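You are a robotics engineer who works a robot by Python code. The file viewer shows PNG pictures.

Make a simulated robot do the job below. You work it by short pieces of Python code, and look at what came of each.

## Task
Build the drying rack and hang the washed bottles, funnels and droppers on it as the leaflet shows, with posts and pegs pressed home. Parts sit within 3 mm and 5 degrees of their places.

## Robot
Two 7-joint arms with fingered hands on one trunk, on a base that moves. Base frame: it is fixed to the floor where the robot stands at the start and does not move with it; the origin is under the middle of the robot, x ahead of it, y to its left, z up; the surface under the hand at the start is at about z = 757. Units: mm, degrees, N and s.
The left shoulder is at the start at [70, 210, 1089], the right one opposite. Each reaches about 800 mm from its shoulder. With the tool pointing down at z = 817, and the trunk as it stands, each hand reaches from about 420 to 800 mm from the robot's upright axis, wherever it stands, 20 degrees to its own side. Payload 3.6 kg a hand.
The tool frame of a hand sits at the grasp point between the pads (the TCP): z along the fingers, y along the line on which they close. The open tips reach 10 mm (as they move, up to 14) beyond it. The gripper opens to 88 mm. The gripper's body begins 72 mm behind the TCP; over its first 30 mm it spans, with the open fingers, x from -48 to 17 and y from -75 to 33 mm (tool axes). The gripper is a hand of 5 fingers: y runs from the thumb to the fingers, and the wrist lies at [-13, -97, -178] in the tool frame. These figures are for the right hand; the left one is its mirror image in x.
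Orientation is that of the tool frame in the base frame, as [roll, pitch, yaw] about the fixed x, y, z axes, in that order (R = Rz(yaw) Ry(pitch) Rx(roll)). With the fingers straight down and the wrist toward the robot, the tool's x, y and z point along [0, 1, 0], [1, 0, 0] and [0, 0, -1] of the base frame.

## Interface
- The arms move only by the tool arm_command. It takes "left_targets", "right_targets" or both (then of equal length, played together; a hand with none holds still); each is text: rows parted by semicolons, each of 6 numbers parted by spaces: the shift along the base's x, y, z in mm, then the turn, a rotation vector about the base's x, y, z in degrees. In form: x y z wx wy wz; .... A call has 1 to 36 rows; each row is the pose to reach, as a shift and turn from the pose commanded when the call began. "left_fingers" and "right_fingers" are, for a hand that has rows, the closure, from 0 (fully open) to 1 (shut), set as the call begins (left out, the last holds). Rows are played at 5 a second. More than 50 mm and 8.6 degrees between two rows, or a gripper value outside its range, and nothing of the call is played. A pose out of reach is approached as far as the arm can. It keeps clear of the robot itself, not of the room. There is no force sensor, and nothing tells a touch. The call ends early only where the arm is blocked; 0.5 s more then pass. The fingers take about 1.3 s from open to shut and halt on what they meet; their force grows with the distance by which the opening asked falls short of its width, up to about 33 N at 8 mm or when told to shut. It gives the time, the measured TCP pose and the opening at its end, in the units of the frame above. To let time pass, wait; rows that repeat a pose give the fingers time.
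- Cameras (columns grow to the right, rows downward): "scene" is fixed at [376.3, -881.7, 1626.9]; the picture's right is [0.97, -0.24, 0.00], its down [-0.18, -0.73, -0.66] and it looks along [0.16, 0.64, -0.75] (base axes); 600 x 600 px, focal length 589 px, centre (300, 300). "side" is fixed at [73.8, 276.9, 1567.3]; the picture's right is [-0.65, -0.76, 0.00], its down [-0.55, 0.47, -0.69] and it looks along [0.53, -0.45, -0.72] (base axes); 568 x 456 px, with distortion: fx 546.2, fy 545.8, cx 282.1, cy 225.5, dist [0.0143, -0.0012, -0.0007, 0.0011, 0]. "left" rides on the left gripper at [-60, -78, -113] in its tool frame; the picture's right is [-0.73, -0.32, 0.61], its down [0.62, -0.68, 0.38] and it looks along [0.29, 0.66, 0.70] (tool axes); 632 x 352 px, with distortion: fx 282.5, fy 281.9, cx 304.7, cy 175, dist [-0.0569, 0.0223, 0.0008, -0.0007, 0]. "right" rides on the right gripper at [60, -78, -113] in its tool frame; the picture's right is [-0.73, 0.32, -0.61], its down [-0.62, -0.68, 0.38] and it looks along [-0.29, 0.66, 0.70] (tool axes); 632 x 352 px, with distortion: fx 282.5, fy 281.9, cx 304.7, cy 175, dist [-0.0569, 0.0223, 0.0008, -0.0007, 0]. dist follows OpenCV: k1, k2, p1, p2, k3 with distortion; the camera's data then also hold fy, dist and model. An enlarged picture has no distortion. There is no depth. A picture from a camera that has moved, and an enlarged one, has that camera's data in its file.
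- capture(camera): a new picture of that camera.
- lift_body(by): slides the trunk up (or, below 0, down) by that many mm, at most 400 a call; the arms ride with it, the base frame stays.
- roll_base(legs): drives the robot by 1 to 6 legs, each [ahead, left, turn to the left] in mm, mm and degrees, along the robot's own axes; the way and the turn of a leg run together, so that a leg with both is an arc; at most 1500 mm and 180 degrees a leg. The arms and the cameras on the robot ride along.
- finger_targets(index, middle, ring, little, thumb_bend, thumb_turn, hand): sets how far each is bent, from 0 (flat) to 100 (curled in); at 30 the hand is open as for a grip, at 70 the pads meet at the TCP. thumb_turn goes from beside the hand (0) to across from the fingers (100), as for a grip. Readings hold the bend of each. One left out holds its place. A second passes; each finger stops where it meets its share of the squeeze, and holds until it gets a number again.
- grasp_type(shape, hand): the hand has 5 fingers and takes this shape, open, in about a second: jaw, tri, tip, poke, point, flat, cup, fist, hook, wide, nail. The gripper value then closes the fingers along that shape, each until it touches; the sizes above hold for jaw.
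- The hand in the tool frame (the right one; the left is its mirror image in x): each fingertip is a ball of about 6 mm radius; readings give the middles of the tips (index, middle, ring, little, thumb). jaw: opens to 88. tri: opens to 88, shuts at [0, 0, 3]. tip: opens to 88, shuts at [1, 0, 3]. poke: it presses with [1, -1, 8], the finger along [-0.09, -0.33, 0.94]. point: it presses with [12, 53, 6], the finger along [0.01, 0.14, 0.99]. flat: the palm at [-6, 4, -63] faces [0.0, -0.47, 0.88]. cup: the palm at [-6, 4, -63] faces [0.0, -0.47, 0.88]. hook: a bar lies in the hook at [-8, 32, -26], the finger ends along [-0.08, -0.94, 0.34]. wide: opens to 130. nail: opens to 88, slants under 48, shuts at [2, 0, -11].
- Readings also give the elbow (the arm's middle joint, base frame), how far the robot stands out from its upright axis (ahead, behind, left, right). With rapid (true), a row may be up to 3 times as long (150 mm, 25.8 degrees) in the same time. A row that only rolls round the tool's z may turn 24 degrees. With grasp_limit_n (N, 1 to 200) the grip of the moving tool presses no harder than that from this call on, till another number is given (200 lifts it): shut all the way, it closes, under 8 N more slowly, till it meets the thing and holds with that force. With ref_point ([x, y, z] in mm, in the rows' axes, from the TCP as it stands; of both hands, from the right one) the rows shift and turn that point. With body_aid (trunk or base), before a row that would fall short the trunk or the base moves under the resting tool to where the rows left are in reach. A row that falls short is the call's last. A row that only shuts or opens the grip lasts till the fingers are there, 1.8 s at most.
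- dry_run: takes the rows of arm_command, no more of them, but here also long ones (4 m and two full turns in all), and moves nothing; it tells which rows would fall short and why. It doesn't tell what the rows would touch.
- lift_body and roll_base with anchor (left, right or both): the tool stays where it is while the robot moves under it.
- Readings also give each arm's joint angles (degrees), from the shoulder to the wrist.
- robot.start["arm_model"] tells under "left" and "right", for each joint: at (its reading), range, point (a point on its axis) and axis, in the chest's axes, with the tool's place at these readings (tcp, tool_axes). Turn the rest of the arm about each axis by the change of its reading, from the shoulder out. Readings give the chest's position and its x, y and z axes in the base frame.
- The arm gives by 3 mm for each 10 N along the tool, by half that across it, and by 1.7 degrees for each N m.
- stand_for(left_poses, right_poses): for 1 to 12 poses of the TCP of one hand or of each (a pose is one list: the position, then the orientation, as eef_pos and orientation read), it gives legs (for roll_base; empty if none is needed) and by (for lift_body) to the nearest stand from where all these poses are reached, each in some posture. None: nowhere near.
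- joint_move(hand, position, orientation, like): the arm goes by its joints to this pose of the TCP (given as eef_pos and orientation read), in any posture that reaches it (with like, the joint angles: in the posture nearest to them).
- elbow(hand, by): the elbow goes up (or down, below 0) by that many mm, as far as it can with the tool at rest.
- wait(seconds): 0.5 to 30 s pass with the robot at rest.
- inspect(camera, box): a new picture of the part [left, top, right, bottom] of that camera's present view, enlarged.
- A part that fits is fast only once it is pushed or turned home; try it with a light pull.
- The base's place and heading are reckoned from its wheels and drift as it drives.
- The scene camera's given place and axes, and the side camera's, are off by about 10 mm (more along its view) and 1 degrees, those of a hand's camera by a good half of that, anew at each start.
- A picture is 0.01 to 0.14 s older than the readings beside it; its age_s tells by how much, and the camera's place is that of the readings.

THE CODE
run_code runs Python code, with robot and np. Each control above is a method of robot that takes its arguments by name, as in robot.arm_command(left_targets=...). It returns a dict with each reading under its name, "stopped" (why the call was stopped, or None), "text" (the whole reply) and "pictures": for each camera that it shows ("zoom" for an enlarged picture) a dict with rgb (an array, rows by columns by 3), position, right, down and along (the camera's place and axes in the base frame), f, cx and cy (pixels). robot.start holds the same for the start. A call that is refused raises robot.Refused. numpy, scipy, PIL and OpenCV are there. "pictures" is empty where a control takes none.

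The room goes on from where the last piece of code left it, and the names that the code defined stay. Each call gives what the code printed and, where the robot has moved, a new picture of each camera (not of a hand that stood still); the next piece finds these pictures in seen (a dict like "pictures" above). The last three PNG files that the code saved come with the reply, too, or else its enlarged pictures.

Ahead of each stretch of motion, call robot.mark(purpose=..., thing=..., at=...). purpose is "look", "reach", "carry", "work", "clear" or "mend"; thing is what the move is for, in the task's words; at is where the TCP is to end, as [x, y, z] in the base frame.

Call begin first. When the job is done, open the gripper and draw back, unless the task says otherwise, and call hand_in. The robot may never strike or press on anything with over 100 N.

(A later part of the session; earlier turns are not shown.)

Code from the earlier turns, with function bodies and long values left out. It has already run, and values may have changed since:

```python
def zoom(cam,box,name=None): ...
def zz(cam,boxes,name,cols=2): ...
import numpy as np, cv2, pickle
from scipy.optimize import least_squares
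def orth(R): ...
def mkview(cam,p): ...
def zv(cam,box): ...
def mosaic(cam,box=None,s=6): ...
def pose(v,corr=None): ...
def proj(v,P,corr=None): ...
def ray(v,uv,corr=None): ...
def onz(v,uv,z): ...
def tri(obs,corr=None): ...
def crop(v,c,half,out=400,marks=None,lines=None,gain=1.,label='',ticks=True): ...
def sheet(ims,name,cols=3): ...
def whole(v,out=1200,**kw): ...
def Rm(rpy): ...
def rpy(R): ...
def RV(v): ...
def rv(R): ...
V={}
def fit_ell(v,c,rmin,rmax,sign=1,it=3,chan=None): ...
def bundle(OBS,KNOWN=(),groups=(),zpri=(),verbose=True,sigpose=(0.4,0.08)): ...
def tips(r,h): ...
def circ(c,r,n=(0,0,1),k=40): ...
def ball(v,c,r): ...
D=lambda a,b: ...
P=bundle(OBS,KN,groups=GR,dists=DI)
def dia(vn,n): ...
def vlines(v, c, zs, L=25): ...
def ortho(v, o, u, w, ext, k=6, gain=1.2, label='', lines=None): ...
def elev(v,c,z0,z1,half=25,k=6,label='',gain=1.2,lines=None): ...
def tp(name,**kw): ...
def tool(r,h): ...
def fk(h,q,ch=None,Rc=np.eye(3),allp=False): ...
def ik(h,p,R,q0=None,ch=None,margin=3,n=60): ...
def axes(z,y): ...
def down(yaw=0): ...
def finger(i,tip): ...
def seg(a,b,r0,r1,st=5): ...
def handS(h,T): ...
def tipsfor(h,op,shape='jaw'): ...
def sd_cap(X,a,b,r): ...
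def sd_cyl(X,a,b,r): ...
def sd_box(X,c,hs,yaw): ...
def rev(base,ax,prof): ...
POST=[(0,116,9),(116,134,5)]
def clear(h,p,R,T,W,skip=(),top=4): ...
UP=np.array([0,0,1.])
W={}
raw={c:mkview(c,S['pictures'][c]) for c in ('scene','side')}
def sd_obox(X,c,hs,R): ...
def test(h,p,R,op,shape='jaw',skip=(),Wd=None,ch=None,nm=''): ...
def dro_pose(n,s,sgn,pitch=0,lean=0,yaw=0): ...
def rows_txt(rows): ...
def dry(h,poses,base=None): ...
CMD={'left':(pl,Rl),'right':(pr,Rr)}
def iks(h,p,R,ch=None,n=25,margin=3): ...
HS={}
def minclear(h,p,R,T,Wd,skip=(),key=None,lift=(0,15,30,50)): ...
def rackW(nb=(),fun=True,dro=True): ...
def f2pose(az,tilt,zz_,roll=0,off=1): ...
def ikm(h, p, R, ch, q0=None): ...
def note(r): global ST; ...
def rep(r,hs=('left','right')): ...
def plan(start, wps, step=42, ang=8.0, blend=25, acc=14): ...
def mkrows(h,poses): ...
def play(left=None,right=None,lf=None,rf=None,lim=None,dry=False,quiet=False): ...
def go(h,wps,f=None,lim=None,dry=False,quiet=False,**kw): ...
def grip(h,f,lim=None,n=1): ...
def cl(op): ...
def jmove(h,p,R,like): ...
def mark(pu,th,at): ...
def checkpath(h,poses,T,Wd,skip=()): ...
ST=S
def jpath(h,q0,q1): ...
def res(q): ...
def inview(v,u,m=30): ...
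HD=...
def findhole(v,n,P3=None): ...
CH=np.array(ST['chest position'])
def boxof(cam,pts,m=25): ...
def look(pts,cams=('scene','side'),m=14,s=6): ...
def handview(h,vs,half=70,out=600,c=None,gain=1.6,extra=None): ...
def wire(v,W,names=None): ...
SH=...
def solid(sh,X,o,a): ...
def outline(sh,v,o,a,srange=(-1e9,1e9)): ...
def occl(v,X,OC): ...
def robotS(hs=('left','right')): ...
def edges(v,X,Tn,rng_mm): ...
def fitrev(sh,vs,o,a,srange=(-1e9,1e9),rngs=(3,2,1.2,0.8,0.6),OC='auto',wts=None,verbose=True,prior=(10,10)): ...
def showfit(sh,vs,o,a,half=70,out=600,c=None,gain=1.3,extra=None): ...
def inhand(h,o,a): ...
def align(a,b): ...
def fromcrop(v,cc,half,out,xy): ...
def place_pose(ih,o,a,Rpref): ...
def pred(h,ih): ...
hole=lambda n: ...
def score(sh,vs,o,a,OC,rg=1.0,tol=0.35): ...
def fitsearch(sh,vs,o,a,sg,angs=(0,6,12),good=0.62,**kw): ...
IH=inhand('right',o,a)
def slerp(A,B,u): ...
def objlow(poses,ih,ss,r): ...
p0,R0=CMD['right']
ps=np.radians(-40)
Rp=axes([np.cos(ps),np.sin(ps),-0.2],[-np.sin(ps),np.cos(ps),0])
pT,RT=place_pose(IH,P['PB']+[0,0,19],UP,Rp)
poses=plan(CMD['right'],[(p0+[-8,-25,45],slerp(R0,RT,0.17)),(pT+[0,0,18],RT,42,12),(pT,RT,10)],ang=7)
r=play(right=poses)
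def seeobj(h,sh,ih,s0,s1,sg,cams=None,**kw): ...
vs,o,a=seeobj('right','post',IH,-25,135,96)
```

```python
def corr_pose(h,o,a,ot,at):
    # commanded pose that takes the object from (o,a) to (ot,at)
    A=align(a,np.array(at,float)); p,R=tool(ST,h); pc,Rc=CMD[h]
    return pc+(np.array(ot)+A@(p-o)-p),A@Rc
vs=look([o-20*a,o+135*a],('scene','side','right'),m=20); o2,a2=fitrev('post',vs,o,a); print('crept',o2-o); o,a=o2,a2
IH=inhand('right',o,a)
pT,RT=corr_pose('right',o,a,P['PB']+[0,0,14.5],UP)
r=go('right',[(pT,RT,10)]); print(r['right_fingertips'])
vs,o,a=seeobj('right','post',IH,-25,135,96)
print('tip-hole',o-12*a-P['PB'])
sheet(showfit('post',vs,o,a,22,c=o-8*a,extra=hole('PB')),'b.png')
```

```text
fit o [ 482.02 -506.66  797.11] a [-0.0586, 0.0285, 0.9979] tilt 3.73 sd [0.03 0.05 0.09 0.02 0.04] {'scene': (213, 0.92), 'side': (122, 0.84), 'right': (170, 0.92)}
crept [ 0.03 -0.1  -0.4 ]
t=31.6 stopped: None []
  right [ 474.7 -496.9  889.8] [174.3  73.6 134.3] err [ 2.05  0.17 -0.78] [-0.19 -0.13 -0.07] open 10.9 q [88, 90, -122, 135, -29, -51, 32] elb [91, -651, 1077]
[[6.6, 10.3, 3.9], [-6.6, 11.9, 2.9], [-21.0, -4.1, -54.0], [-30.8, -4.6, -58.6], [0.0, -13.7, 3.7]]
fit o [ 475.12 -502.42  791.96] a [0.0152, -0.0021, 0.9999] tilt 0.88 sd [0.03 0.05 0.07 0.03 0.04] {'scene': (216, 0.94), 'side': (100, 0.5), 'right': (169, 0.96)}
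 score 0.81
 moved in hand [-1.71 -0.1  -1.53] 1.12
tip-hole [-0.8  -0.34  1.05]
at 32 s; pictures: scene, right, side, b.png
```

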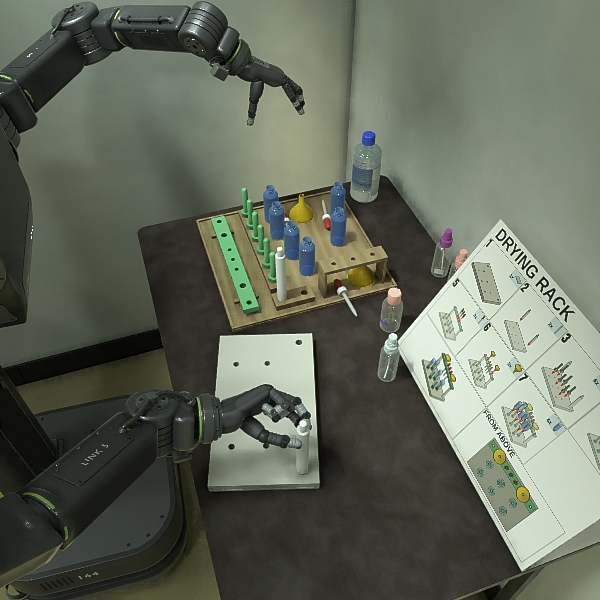

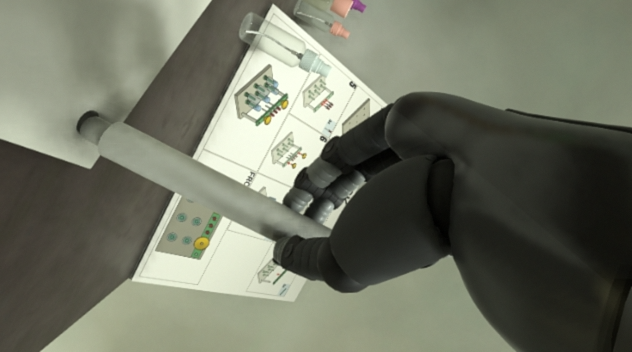

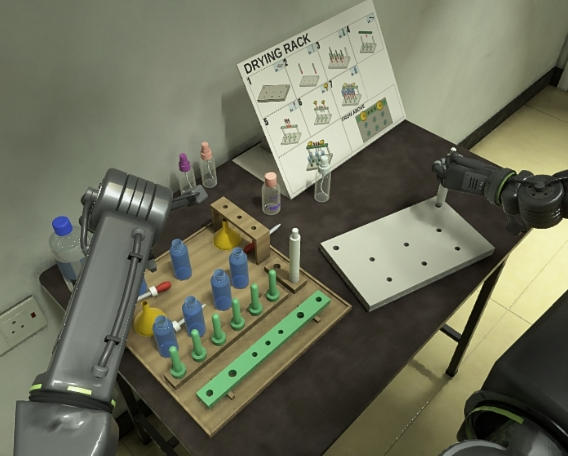

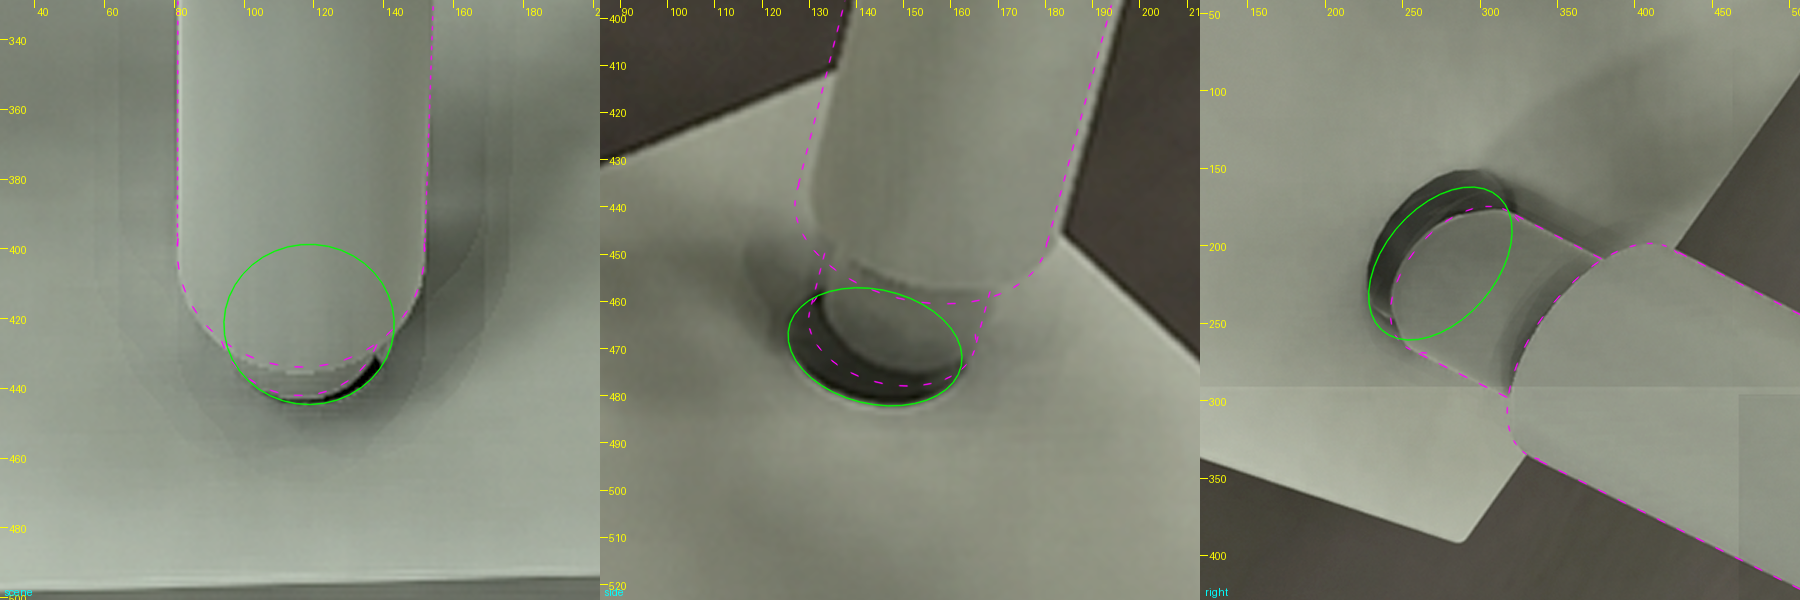

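```python
def fx(vs): return {k:v for k,v in vs.items() if k in raw}
vs=look([o-20*a,o+135*a],('scene','side'),m=20); o,a=fitrev('post',vs,o,a,rngs=(1.5,1,0.7,0.5)); d=o-12*a-P['PB']; print('tip-hole',d)
sheet(showfit('post',vs,o,a,22,c=o-8*a,extra=hole('PB')),'a.png')
p1,R1=corr_pose('right',o,a,P['PB']+[0,0,13.2],UP)
mark('work','post',p1-[0,0,13])
r=play(right=[(p1,R1),(p1,R1)]+[(p1-[0,0,z],R1) for z in (2,4.5,7.5,10.5,13.5,15)]); print(r['right_fingertips'])
vs=look([P['PB'],P['PB']+135*UP],('scene','side','right'),m=20); o,a=fitsearch('post',fx(vs),P['PB']+[0,0,2],UP,0); print('seat',o-P['PB'])
sheet(showfit('post',vs,o,a,22,c=o,extra=hole('PB')),'b.png')
```

```text
fit o [ 474.85 -503.44  792.75] a [0.0172, 0.003, 0.9998] tilt 1.00 sd [0.03 0.05 0.08 0.02 0.04] {'scene': (219, 1.0), 'side': (111, 0.86)}
tip-hole [-1.11 -1.42  1.84]
t=33.6 stopped: None []
  right [ 471.9 -494.8  876.4] [170.8  74.  131. ] err [0.02 1.17 1.46] [ 0.   -0.13 -0.01] open 11.0 q [86, 88, -124, 133, -35, -53, 37] elb [103, -648, 1074]
[[6.6, 10.3, 3.9], [-6.6, 11.9, 2.9], [-21.0, -4.1, -54.0], [-30.8, -4.6, -58.6], [-0.6, -13.2, 3.8]]
fit o [ 475.77 -502.28  778.76] a [-0.0005, 0.0038, 1.0] tilt 0.22 sd [0.03 0.07 0.1  0.02 0.05] {'scene': (211, 0.92), 'side': (111, 0.88)}
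 score 0.83
seat [ 0.03 -0.22 -0.15]
at 34 s; pictures: scene, right, side, a.png, b.png
```

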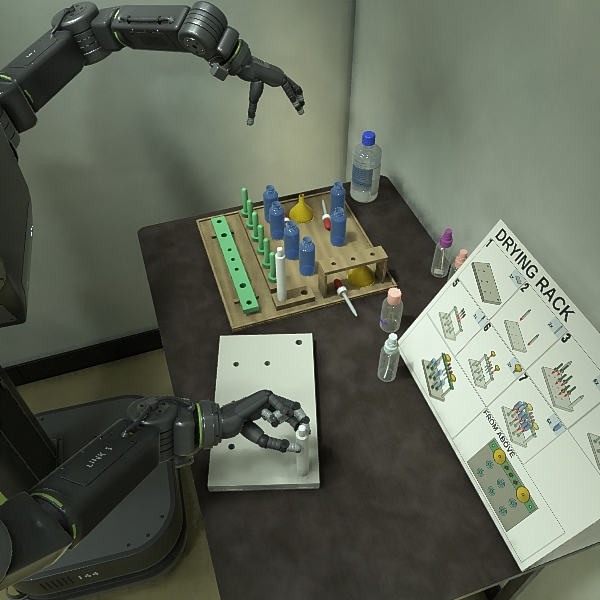

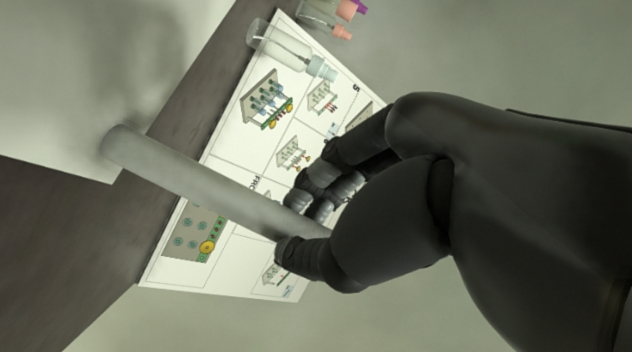

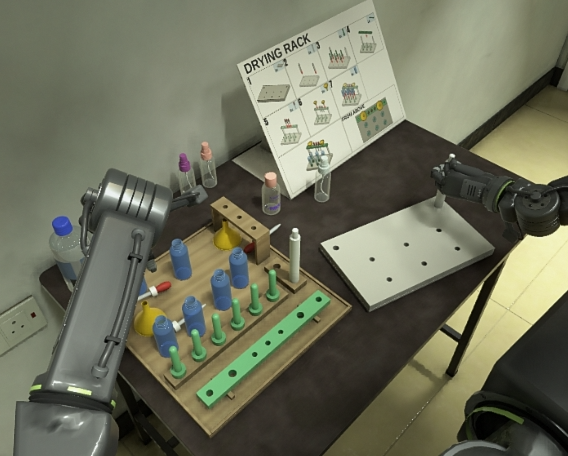

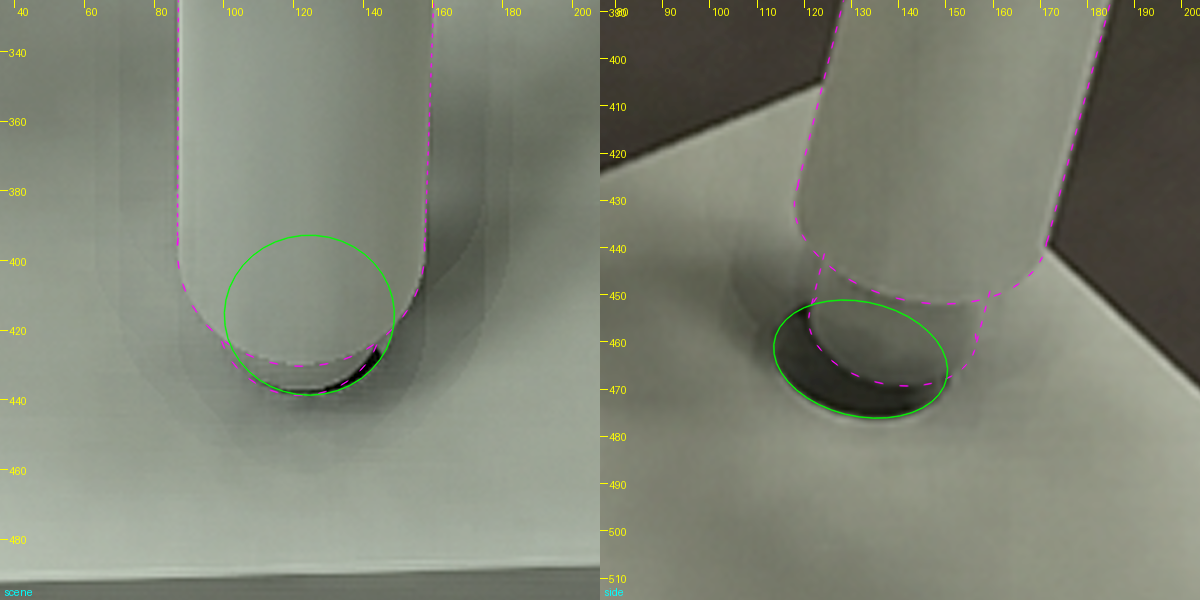

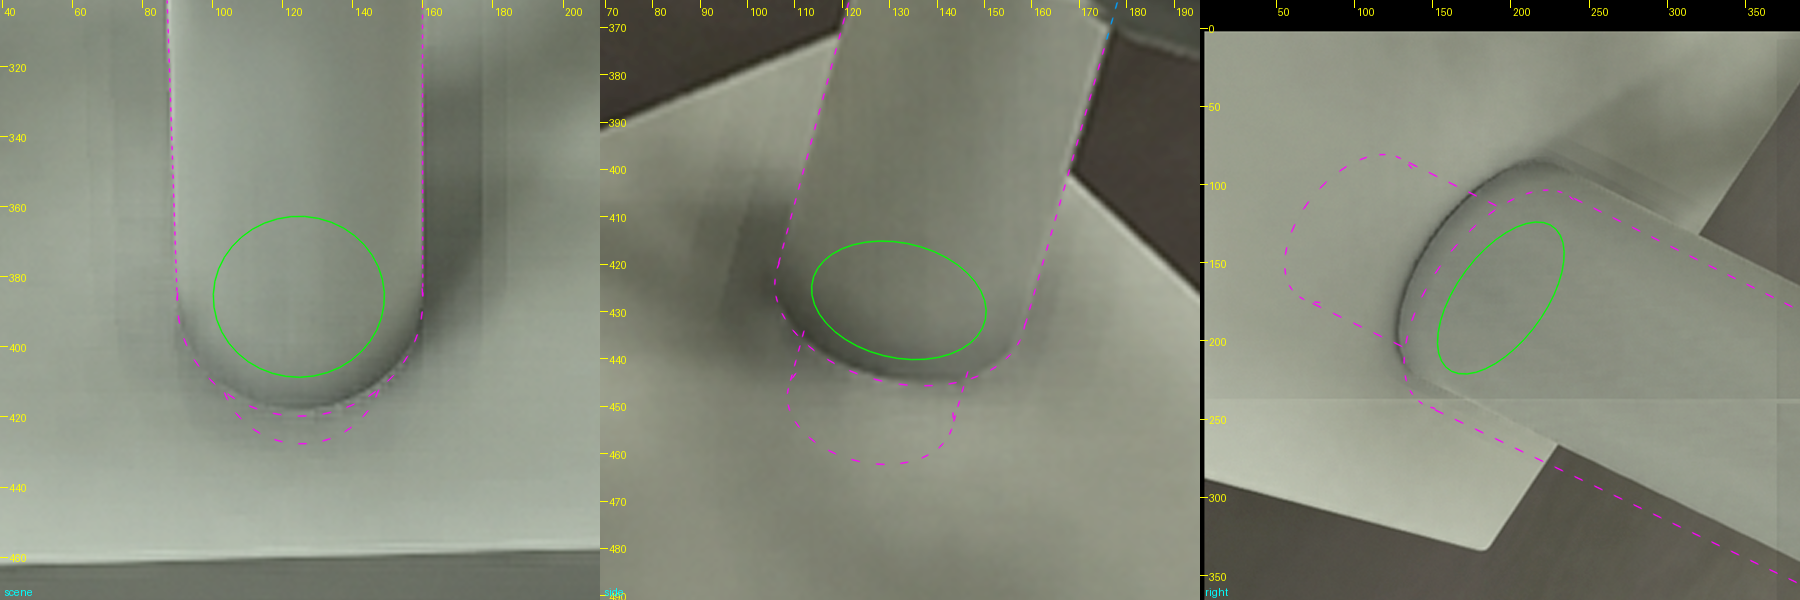

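```python
IH=inhand('right',o,a); p1,R1=CMD['right']; z_top0=o[2]
def holes(names):
    out={}
    for n in names:
        ob=[]
        for k in('scene','side'):
            v=look([P[n]],(k,))[k]
            if occl(v,np.array([P[n]]),robotS())[0]: continue
            c,E=findhole(v,n); ob.append(onz(v,c,P[n][2])-P[n])
        out[n]=np.round(ob,2).tolist()
    print(out)
r=play(right=[(p1-[0,0,z],R1) for z in (2.5,5,7,7)]); print(r['right_fingertips'])
vs=look([P['PB'],P['PB']+135*UP],('scene','side','right'),m=20); o,a=fitrev('post',fx(vs),P['PB'],UP,srange=(1,140)); print('seat',o-P['PB'],'slip',inhand('right',o,a)[0]-IH[0]); holes(['PA','h4'])
sheet(showfit('post',vs,o,a,22,c=o)+showfit('post',vs,o,a,35,c=o+110*a),'b.png')
```

```text
t=34.5 stopped: None []
  right [ 473.5 -495.4  871.1] [169.7  74.3 129.9] err [1.62 0.57 3.16] [-0.03 -0.56 -0.05] open 11.3 q [85, 87, -124, 133, -36, -54, 38] elb [104, -647, 1074]
[[6.7, 9.6, 2.7], [-8.0, 10.9, 3.1], [-21.0, -4.1, -54.0], [-30.8, -4.6, -58.6], [-4.0, -14.2, 1.9]]
fit o [ 475.78 -502.25  778.56] a [-0.0, 0.0037, 1.0] tilt 0.21 sd [0.03 0.08 0.1  0.02 0.05] {'scene': (190, 0.99), 'side': (90, 0.9)}
seat [ 0.03 -0.19 -0.35] slip [-4.33 -0.71 -3.49]
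{'PA': [[0.02, 0.08, 0.0], [-0.06, -0.02, 0.0]], 'h4': [[-0.01, 0.05, 0.0], [-0.01, 0.02, 0.0]]}
at 35 s; pictures: scene, right, side, b.png
```

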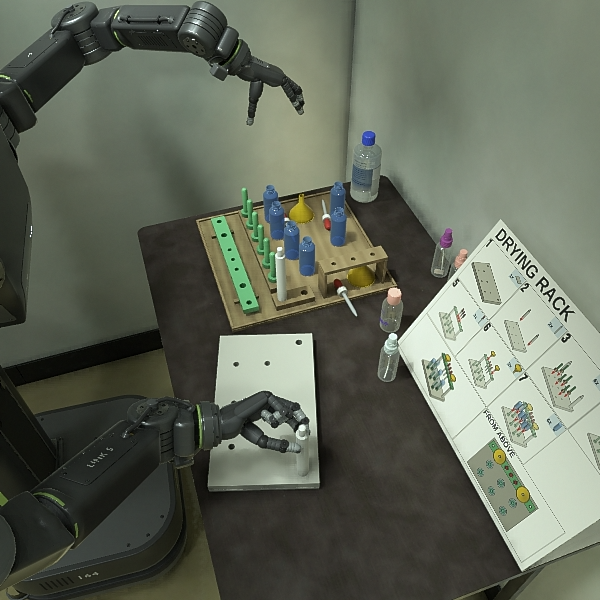

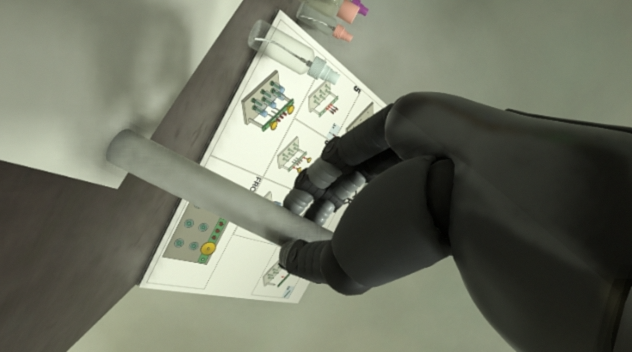

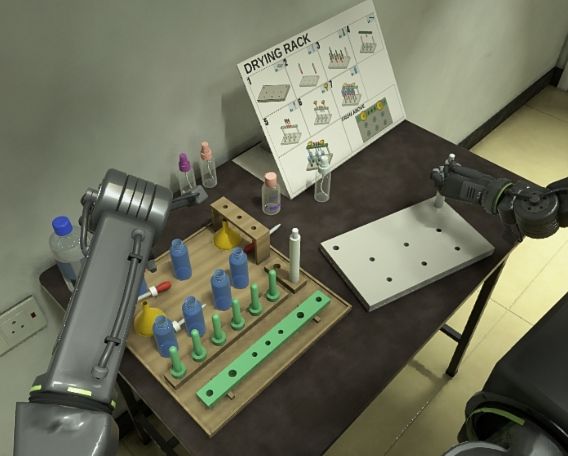

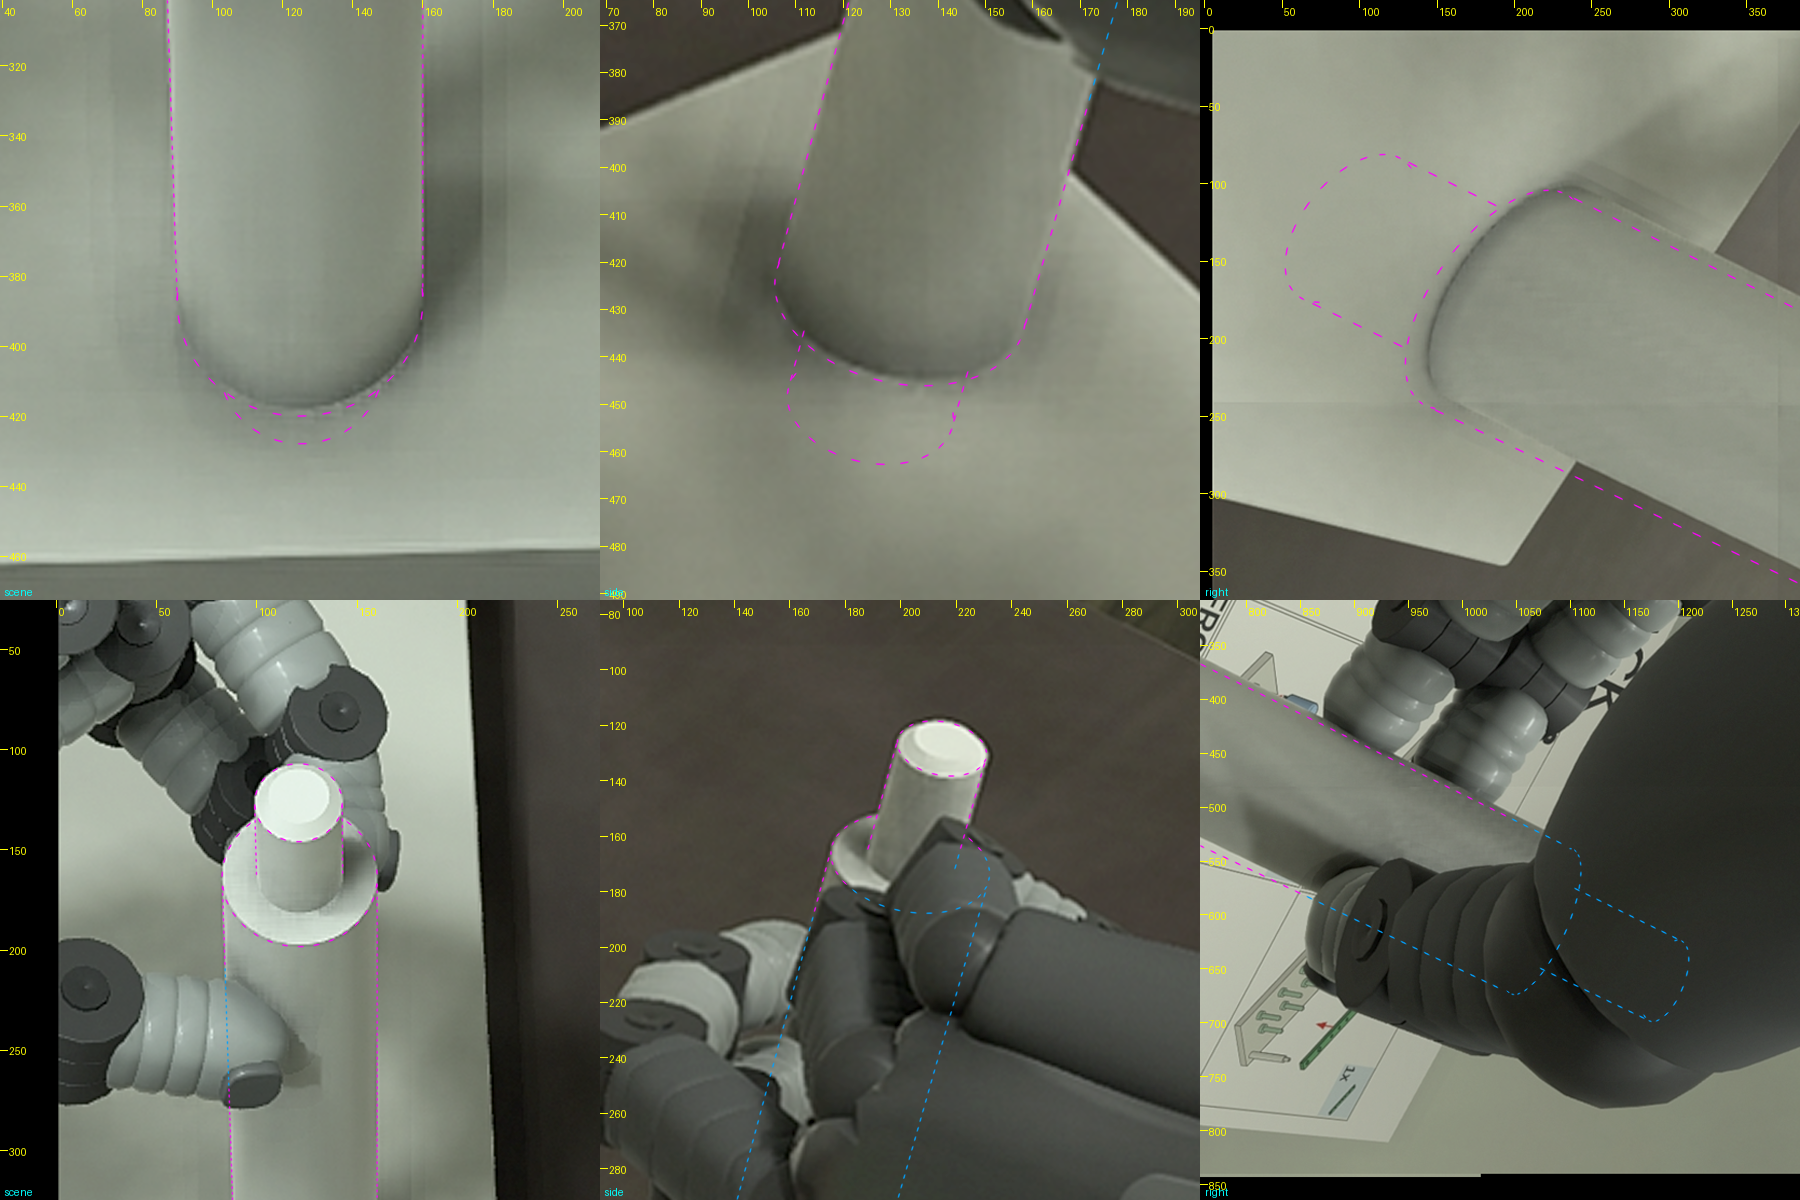

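```python
p2,R2=CMD['right']
mark('work','post',p2+[0,0,11])
r=play(right=[(p2+[0,0,z],R2) for z in (4,8,11)]); print(r['right_fingertips'])
vs=look([P['PB'],P['PB']+135*UP],('scene','side','right'),m=20); o,a=fitsearch('post',fx(vs),P['PB'],UP,0,srange=(1,140)); print('seat',o-P['PB'],'slip',inhand('right',o,a)[0]-IH[0]); holes(['PA','h4'])
sheet(showfit('post',vs,o,a,22,c=o),'b.png')
```

```text
t=35.7 stopped: None []
  right [ 472.7 -496.   876.3] [171.1  73.9 131.2] err [ 0.82 -0.03 -2.64] [ 0.02 -0.   -0.1 ] open 11.7 q [86, 88, -123, 134, -34, -52, 36] elb [98, -647, 1074]
[[6.7, 9.6, 2.7], [-8.0, 10.9, 3.1], [-21.0, -4.1, -54.0], [-30.8, -4.6, -58.6], [0.9, -14.7, 3.0]]
fit o [ 475.74 -502.22  778.53] a [0.0014, 0.0019, 1.0] tilt 0.13 sd [0.03 0.08 0.09 0.03 0.05] {'scene': (182, 0.96), 'side': (87, 0.92)}
 score 0.79
seat [-0.01 -0.17 -0.38] slip [ 0.48  0.54 -1.17]
{'PA': [[0.01, 0.08, 0.0], [-0.06, -0.03, 0.0]], 'h4': [[0.0, 0.03, 0.0], [-0.0, 0.02, 0.0]]}
at 36 s; pictures: scene, right, side, b.png
```

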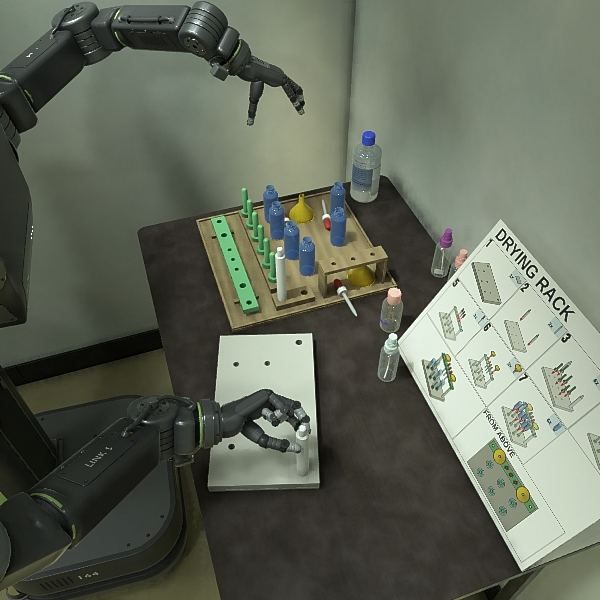

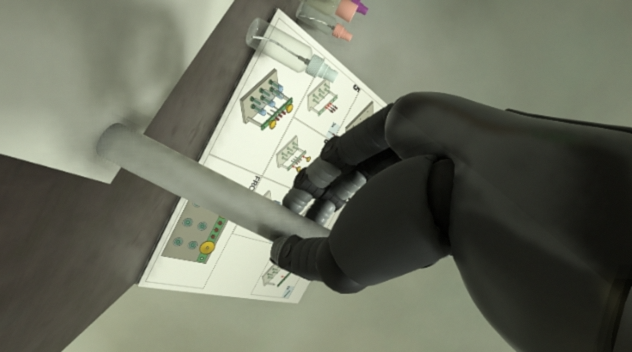

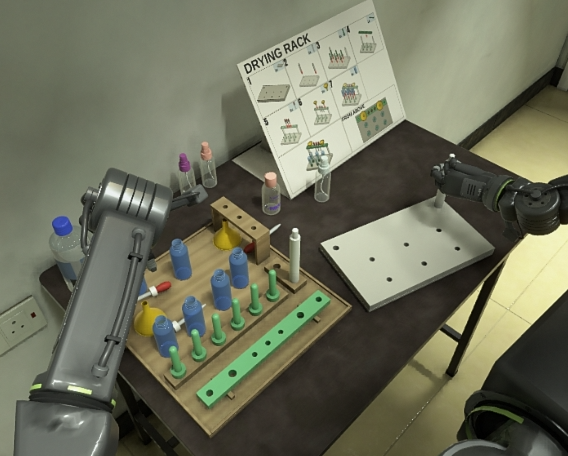

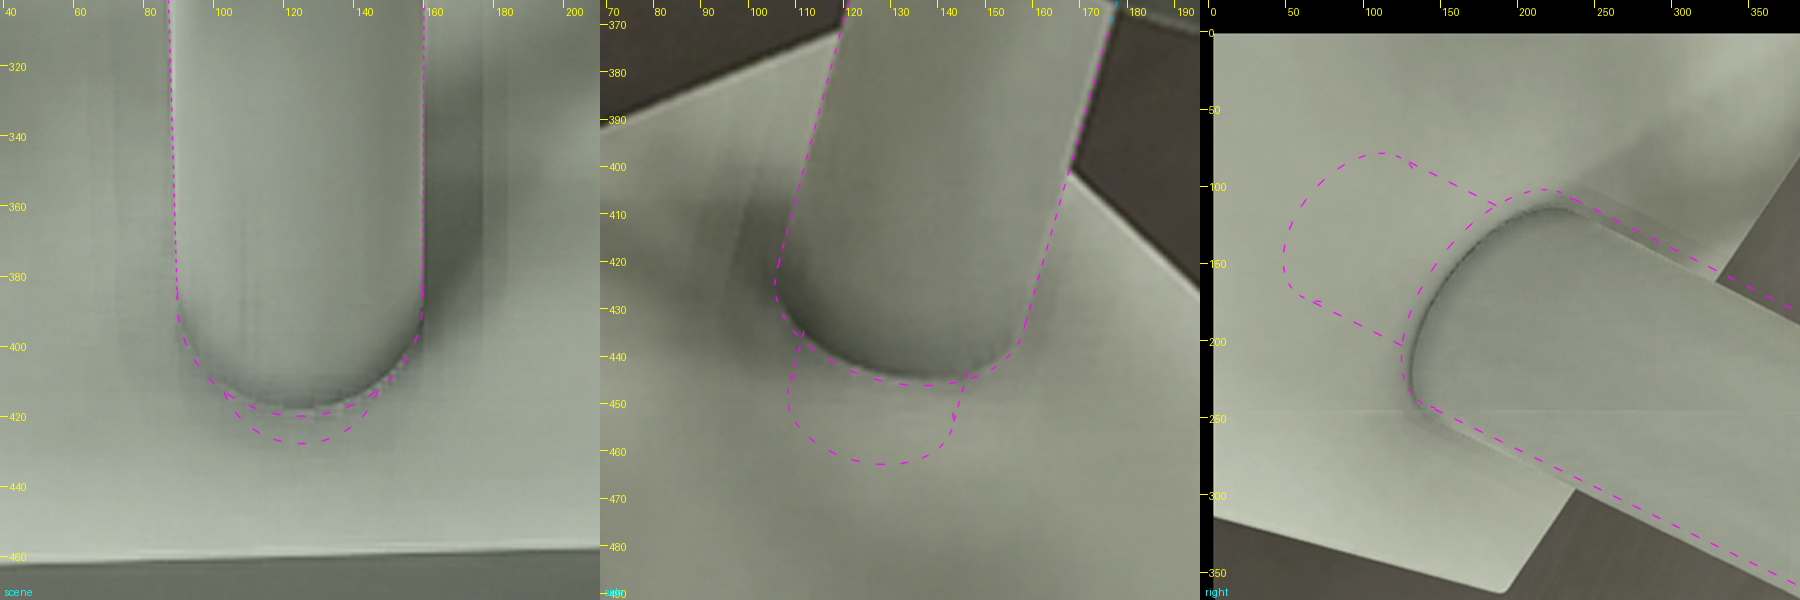

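```python
SH['post']=dict(segs=[(0,115.1,9,9),(-11,0,6,6),(115.1,132.1,5,5)],rims=[(0,9,-1),(115.1,9,1),(-11,6,-1),(132.1,5,1)])
def tipsfor(h,op,shape='tri'):
    y=op/2+6
    if shape=='jaw': T=np.array([[5,y,3],[-8.5,y,3],[-23,y+1,0],[-36,y+1,-10-6*max(0,op-35)/53],[0,-y,3.]])
    else: T=np.array([[7.8,y,4.2],[-7.3,y,3.9],[-21,-5,-48],[-30,-7,-53],[0,-y,3.5]])
    if shape=='tip': T[1]=[-8,-5,-46]; T[0,0]=1+4*op/88
    if h=='left': T[:,0]*=-1
    return T
HS.clear()
W['PB']=rev(P['PB'],UP,POST)
p0,R0=CMD['right']; Rg=down(15)
pg=np.array([526.6,-145.4,876])-Rg@[0,1,3.8]
wps=[(p0-R0[:,2]*45+[0,0,5],R0,25,20),(np.array([470,-300,965.]),slerp(R0,Rg,0.62),42,60),(pg+[0,0,62],Rg,42,20),(pg,Rg,18)]
poses=[(p0,R0)]+plan(CMD['right'],wps,ang=8.2)
print(len(poses),checkpath('right',poses[3:],tipsfor('right',40),W,['pa']),checkpath('right',poses,tipsfor('right',40),W,[]))
play(right=poses,dry=True)
mark('reach','post',pg)
r=play(right=poses,rf=cl(40)); print(r['right_fingertips'])
vs=look([pg+[0,0,80],pg-[0,0,100],pg+[50,0,0],pg-[50,0,0]],('scene','side','right'))
sheet(handview('right',vs,50,c=pg+[0,0,10]),'a.png')
```

```text
19 ((37.3, 'PB', 'thumbtip'), 0) ((9.0, 'PB', 'thumbtip'), 0)
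19 rows; ['right hand would fall short: row 5, 6, 7, 8, 9, 10, 11, 12, 13, 14, 15 (row 5: joint 4 at its end (1 is at the shoulder); short by 26.0 mm and 7.0 degrees; another posture of the arm reaches the last pose; with body_aid the robot looks for a place from which the rows are in reach)']
t=38.4 stopped: None []
  right [ 443.3 -461.7  896.7] [170.6  72.5 130.4] err [ -82.33 -316.04   16.9 ] [-60.95 -41.26  27.8 ] open 40.0 q [85, 89, -122, 144, -29, -60, 30] elb [93, -654, 1077]
[[7.2, 25.8, 3.5], [-8.6, 25.4, 3.0], [-20.6, -5.2, -46.2], [-30.3, -6.9, -52.0], [-0.2, -27.2, 1.3]]
at 38 s; pictures: scene, right, side, a.png
```

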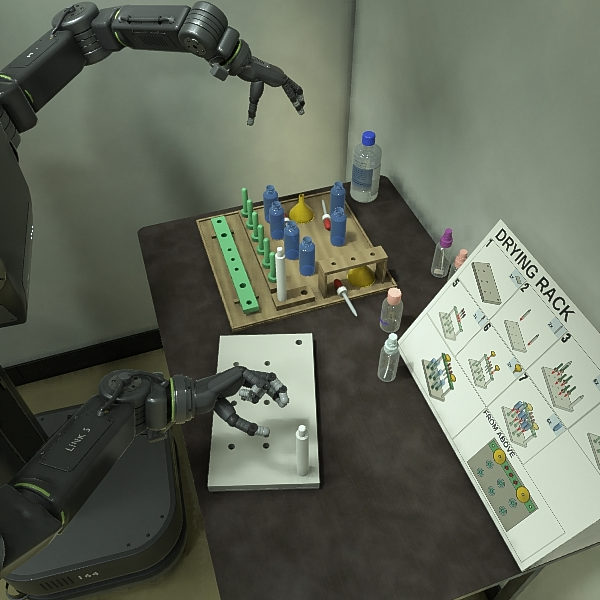

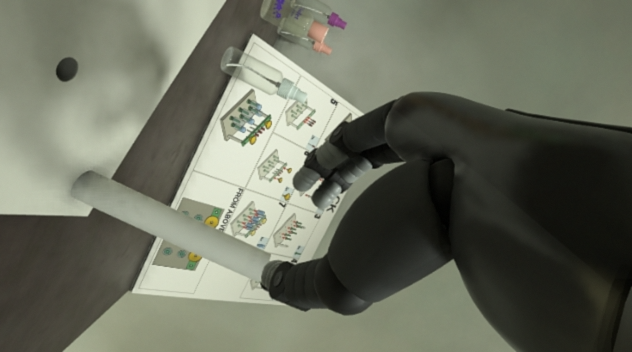

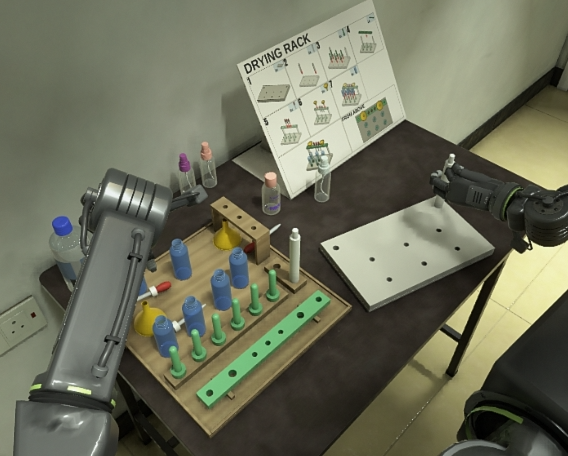

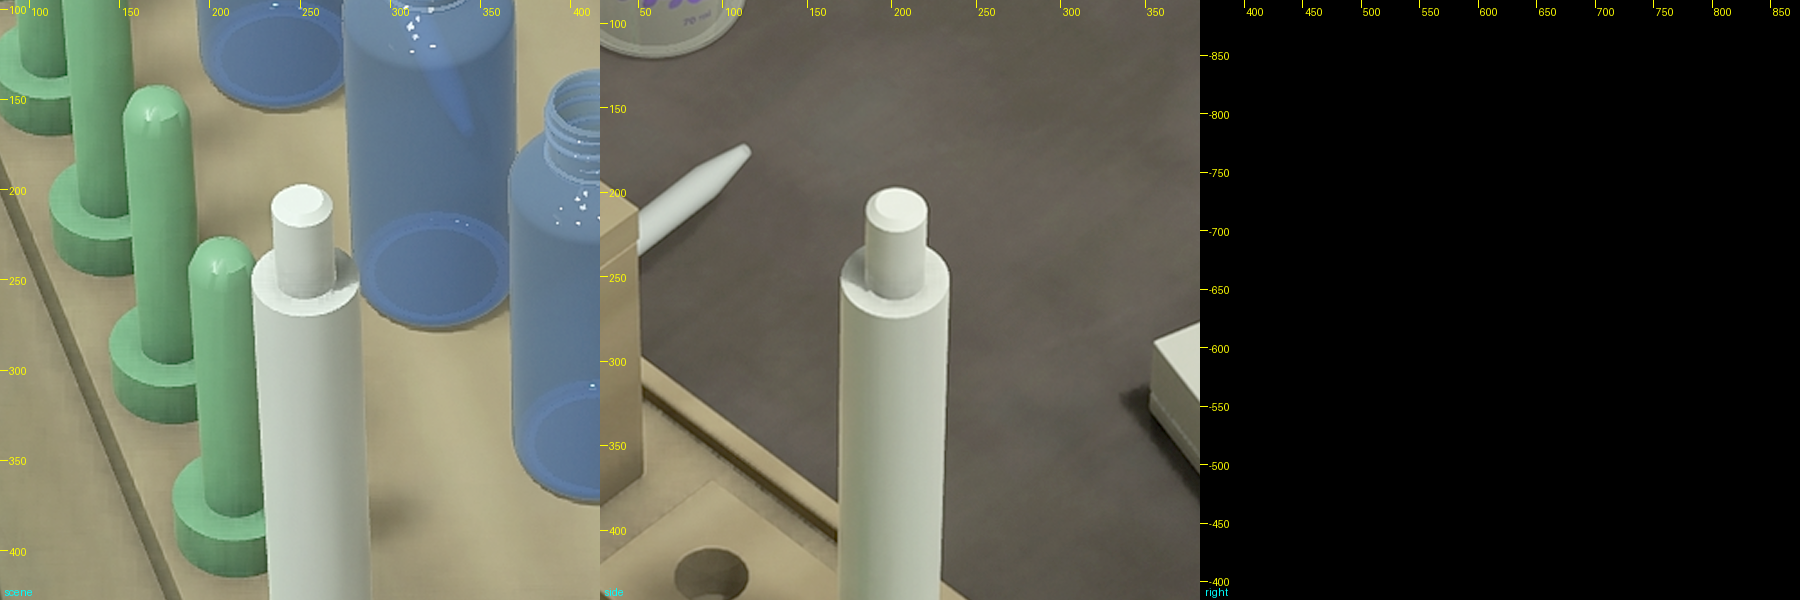

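```python
print(ST['text']); print([k for k in ST.keys() if not k.startswith(('left_','right_'))])
def play(left=None,right=None,lf=None,rf=None,lim=None,dry=False,quiet=False,check=True):
    d={h:list(x) for h,x in(('left',left),('right',right)) if x is not None}; n=max(len(x) for x in d.values())
    for h in d: d[h]+= [d[h][-1]]*(n-len(d[h]))
    assert n<=36,n
    kw={h+'_targets':rows_txt(mkrows(h,d[h])) for h in d}
    big=max(np.linalg.norm(p-CMD[h][0]) for h in d for p,R in d[h])>12
    if dry or (check and big):
        r=robot.dry_run(**kw); ok='every row is in reach' in r['text'] and 'short' not in r['text']
        if dry or not ok: print(n,'rows;',[l for l in r['text'].split('\n') if 'fingertips' not in l])
        if dry: return ok
        if not ok: raise RuntimeError('dry run failed; nothing moved')
    if lf is not None: kw['left_fingers']=float(lf)
    if rf is not None: kw['right_fingers']=float(rf)
    if lim is not None: kw['grasp_limit_n']=lim
    r=robot.arm_command(**kw); note(r)
    for h in d: CMD[h]=d[h][-1]
    if not quiet: rep(r,list(d))
    if r['stopped'] or 'short' in r['text'] or 'block' in r['text']: print(r['text']); raise RuntimeError('stopped')
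    return r
def track(h,poses,q=None):
    # rough joint path with a pull toward the arm's usual posture
    q=np.array(ST[h+'_joint angles'] if q is None else q,float); ch=np.array(ST['chest position']); out=[]
    for p,R in poses:
        q,e=ik(h,p,R,q,ch,margin=0,n=30); out.append(np.r_[q,e])
    return np.array(out)
def wdist(h,poses):
    sh=np.array(ST['chest position'])+[67.6,210*(1 if h=='left' else -1),0]
    return np.array([np.linalg.norm(p+R@[13 if h=='left' else -13,-97,-178]-sh) for p,R in poses]).round()
print(wdist('right',[tool(ST,'right')]))
```

```text
time: 38.4
left_eef_pos: [580.9, 109.1, 1019.3]
left_orientation: [174.2, 5.2, 88.7]
left_opening: 87.7
left_shape: jaw
left_bend: [30.0, 30.0, 30.0, 30.0, 30.0, 97.0]
left_fingertips: [[-5.0, 48.7, 1.9], [8.7, 49.5, 3.4], [23.7, 50.0, -0.1], [35.5, 48.4, -16.1], [0.0, -49.9, 1.5]]
left_joint angles: [98.8, 59.5, -84.3, 105.2, 69.5, -68.5, 50.4]
left_elbow: [253.4, 329.8, 1123.9]
right_eef_pos: [443.3, -461.7, 896.7]
right_orientation: [170.6, 72.5, 130.4]
right_opening: 40.0
right_shape: tri
right_bend: [52.0, 52.0, 95.0, 96.0, 50.0, 100.0]
right_fingertips: [[7.2, 25.8, 3.5], [-8.6, 25.4, 3.0], [-20.6, -5.2, -46.2], [-30.3, -6.9, -52.0], [-0.2, -27.2, 1.3]]
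right_joint angles: [84.9, 89.1, -121.8, 143.7, -29.2, -60.0, 30.2]
right_elbow: [93.4, -653.6, 1077.2]
right hand out of reach, approached as far as the arm can: row 5 (row 5: joint 4 at its end (1 is at the shoulder); short by 26.0 mm and 7.0 degrees)
right joints allow a turn about the tool's z of: [30.0, 0.0]
trunk travel left (down, up): [-627.0, 313.0]
robot x, y, heading: [1.9, -131.0, -0.3]
stands out: [643.0, 267.0, 528.0, 582.0]
chest position: [1.6, -131.3, 1091.6]
chest axes: [[1.0, -0.0034, -0.0021], [0.0034, 1.0, 0.0003], [0.0021, -0.0003, 1.0]]
['stopped', 'text', 'time', 'right hand out of reach, approached as far as the arm can', "right joints allow a turn about the tool's z of", 'trunk travel left (down, up)', 'robot x, y, heading', 'stands out', 'chest position', 'chest axes', 'pictures']
[244.]
at 38 s; pictures: none, as the robot has not moved
```

```python
def cmdpos(h,R=None):
    r=robot.dry_run(**{h+'_targets':'0 0 0 0 0 0'}); X=np.array([v for k,v in r.items() if 'fingertips at' in k][0]); T=np.array(ST[h+'_fingertips'])
    Rk=orth((X-X.mean(0)).T@(T-T.mean(0))); R=tool(ST,h)[1] if R is None else R
    return X.mean(0)-R@T.mean(0),rv(Rk@R.T)
print(cmdpos('right'),tool(ST,'right')[0],cmdpos('left'),tool(ST,'left')[0])
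CMD['right']=(cmdpos('right')[0],tool(ST,'right')[1])
p0,R0=CMD['right']
wps=[(np.array([515,-385,940.]),slerp(R0,Rg,0.3),42,60),(pg+[0,-10,66],Rg,42,20),(pg,Rg,18)]
poses=plan(CMD['right'],wps,ang=8.2)
print(len(poses),wdist('right',poses),checkpath('right',poses,tipsfor('right',40),W,[]),checkpath('right',poses,tipsfor('right',40),W,['pa'])); play(right=poses,dry=True)
```

```text
(array([ 442.08, -463.44,  897.51]), array([-0.16, -0.4 ,  0.59])) [ 443.3 -461.7  896.7] (array([ 579.51,  109.69, 1019.92]), array([-0.2 ,  0.29,  0.27])) [ 580.9  109.1 1019.3]
16 [242. 243. 252. 269. 286. 301. 317. 335. 354. 374. 389. 395. 396. 397. 399. 400.] ((9.4, 'pa', 'ring'), 15) ((33.1, 'PB', 'thumbtip'), 1)
16 rows; ['every row is in reach']
at 38 s; pictures: scene, side
```

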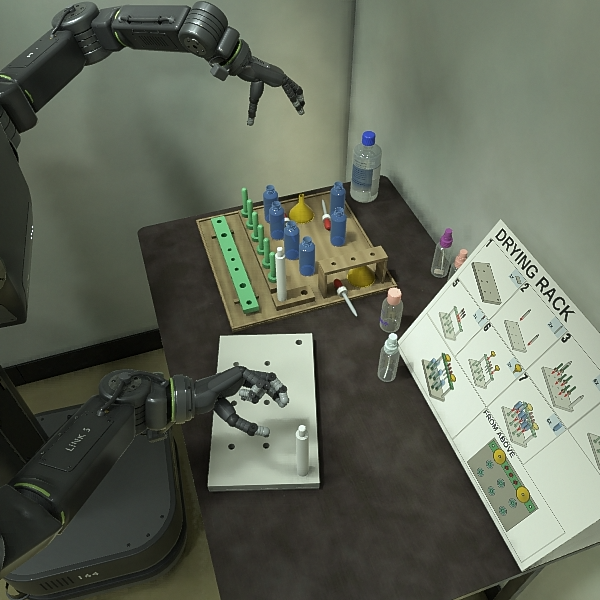

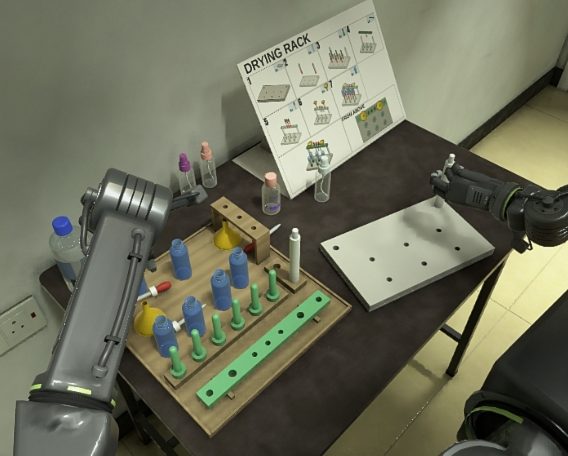

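```python
mark('reach','post',pg)
r=play(right=poses); print(r['right_fingertips'])
def localize(h,v,objs,holes_=(),verbose=True,rngs=(3,2,1,0.7)):
    # true pose of the hand from its camera: objs = [(shape,o,a)], holes_ = names
    v0=dict(v); OC=robotS(); x=np.zeros(6); p,R=tool(ST,h)
    def moved(x):
        A=RV(x[3:]); w=dict(v); w['pos']=A@(v0['pos']-p)+p+x[:3]; w['R']=A@v0['R']; return w
    edges(v,np.array([p+R[:,2]*50]),np.array([UP]),1)
    for rg in rngs:
        w=moved(x); Xs=[];Ts=[]
        for sh,o,a in objs:
            X,Tn=outline(SH[sh],w,np.array(o,float),np.array(a,float),(0,200)); Xs.append(X);Ts.append(Tn)
        for n in holes_:
            C=circ(P[n],HD[n]/2,k=30); Xs.append(C); Ts.append(np.cross(UP,C-P[n])/(HD[n]/2))
        X=np.concatenate(Xs);Tn=np.concatenate(Ts); pp,RR,f=pose(w); m=((X-pp)@RR[:,2]>30)&~occl(v,X,OC); X,Tn=X[m],Tn[m]
        e,n,sc,ok=edges(w,X,Tn,rg); X,e,n,sc=X[ok],e[ok],n[ok],sc[ok]
        s=least_squares(lambda y:np.r_[((proj(moved(y),X)-e)*n).sum(1)/sc,y[:3]/1.5*0.5,y[3:]/0.15*0.5],x,loss='cauchy',f_scale=max(0.15,rg/5)); x=s.x
    if verbose: print('loc',x,'n',len(X),'inl',np.mean(np.abs(s.fun[:-6])<0.3).round(2),'true-cmd',p+x[:3]-CMD[h][0])
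    return moved(x),p+x[:3],RV(x[3:])@R
OB={n:('bot',np.r_[P[n][:2],764.7],UP) for n in ['b%d'%i for i in range(1,7)]}
for i in range(1,7):
    n='g%d'%i; o,a=fitrev('peg',{'scene':V['sc0'],'side':V['sd0']},np.r_[P[n][:2],779],UP,srange=(0,100),OC=None); OB[n]=('peg',o,a)
o,a=fitrev('post',{'scene':V['sc0'],'side':V['sd0']},np.r_[P['pa'][:2],778.5],UP,srange=(0,140),OC=None); OB['pa']=('post',o,a)
vr=mosaic('right',[0,0,420,352],3)
w,pt,Rt=localize('right',vr,[OB[n] for n in ['pa','g6','g5','g4','b3','b4']],['r1','r2','s1'])
print('post in tool',Rt.T@(o+a*97.5-pt))
vs=look([pg+[0,0,60],pg-[0,0,40],pg+[40,0,0],pg-[40,0,0]]); vs['right']=vr
sheet(handview('right',vs,45,c=pg+[0,0,5]),'a.png')
```

```text
t=42.9 stopped: None []
  right [ 525.5 -147.   879.8] [-179.6    0.   104.9] err [-0.13 -1.34  0.  ] [-0.1   0.39 -0.1 ] open 40.0 q [99, 27, -107, 108, 57, -63, 78] elb [352, -458, 1133]
[[7.2, 25.8, 3.5], [-8.6, 25.4, 3.0], [-20.6, -5.2, -46.2], [-30.3, -6.9, -52.0], [-0.2, -27.2, 1.3]]
fit o [507.78 118.71 779.22] a [-0.0043, 0.0012, 1.0] tilt 0.26 sd [0.05 0.04 0.07 0.07 0.06] {'scene': (115, 0.89), 'side': (134, 0.99)}
fit o [510.78  76.84 779.23] a [-0.0028, 0.0003, 1.0] tilt 0.16 sd [0.05 0.04 0.06 0.08 0.07] {'scene': (121, 0.92), 'side': (130, 1.0)}
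fit o [513.84  34.94 779.23] a [-0.004, 0.0008, 1.0] tilt 0.23 sd [0.05 0.04 0.06 0.08 0.07] {'scene': (106, 0.92), 'side': (138, 1.0)}
fit o [516.89  -6.95 779.22] a [-0.0037, 0.0012, 1.0] tilt 0.22 sd [0.05 0.04 0.06 0.07 0.08] {'scene': (107, 0.93), 'side': (132, 0.99)}
fit o [519.8  -48.76 779.38] a [-0.0008, -0.0006, 1.0] tilt 0.06 sd [0.05 0.05 0.09 0.07 0.09] {'scene': (110, 0.9), 'side': (130, 1.0)}
fit o [523.   -90.7  779.25] a [-0.0042, 0.0005, 1.0] tilt 0.24 sd [0.05 0.05 0.06 0.08 0.09] {'scene': (105, 0.79), 'side': (133, 1.0)}
fit o [ 526.87 -145.46  779.14] a [-0.0008, -0.0004, 1.0] tilt 0.05 sd [0.03 0.06 0.07 0.02 0.04] {'scene': (226, 0.97), 'side': (221, 0.95)}
loc [-0.69 -0.74  1.16 -0.04  0.01 -0.06] n 990 inl 0.94 true-cmd [-0.83 -2.08  1.16]
post in tool [1.66 2.52 4.3 ]
at 43 s; pictures: scene, right, side, a.png
```

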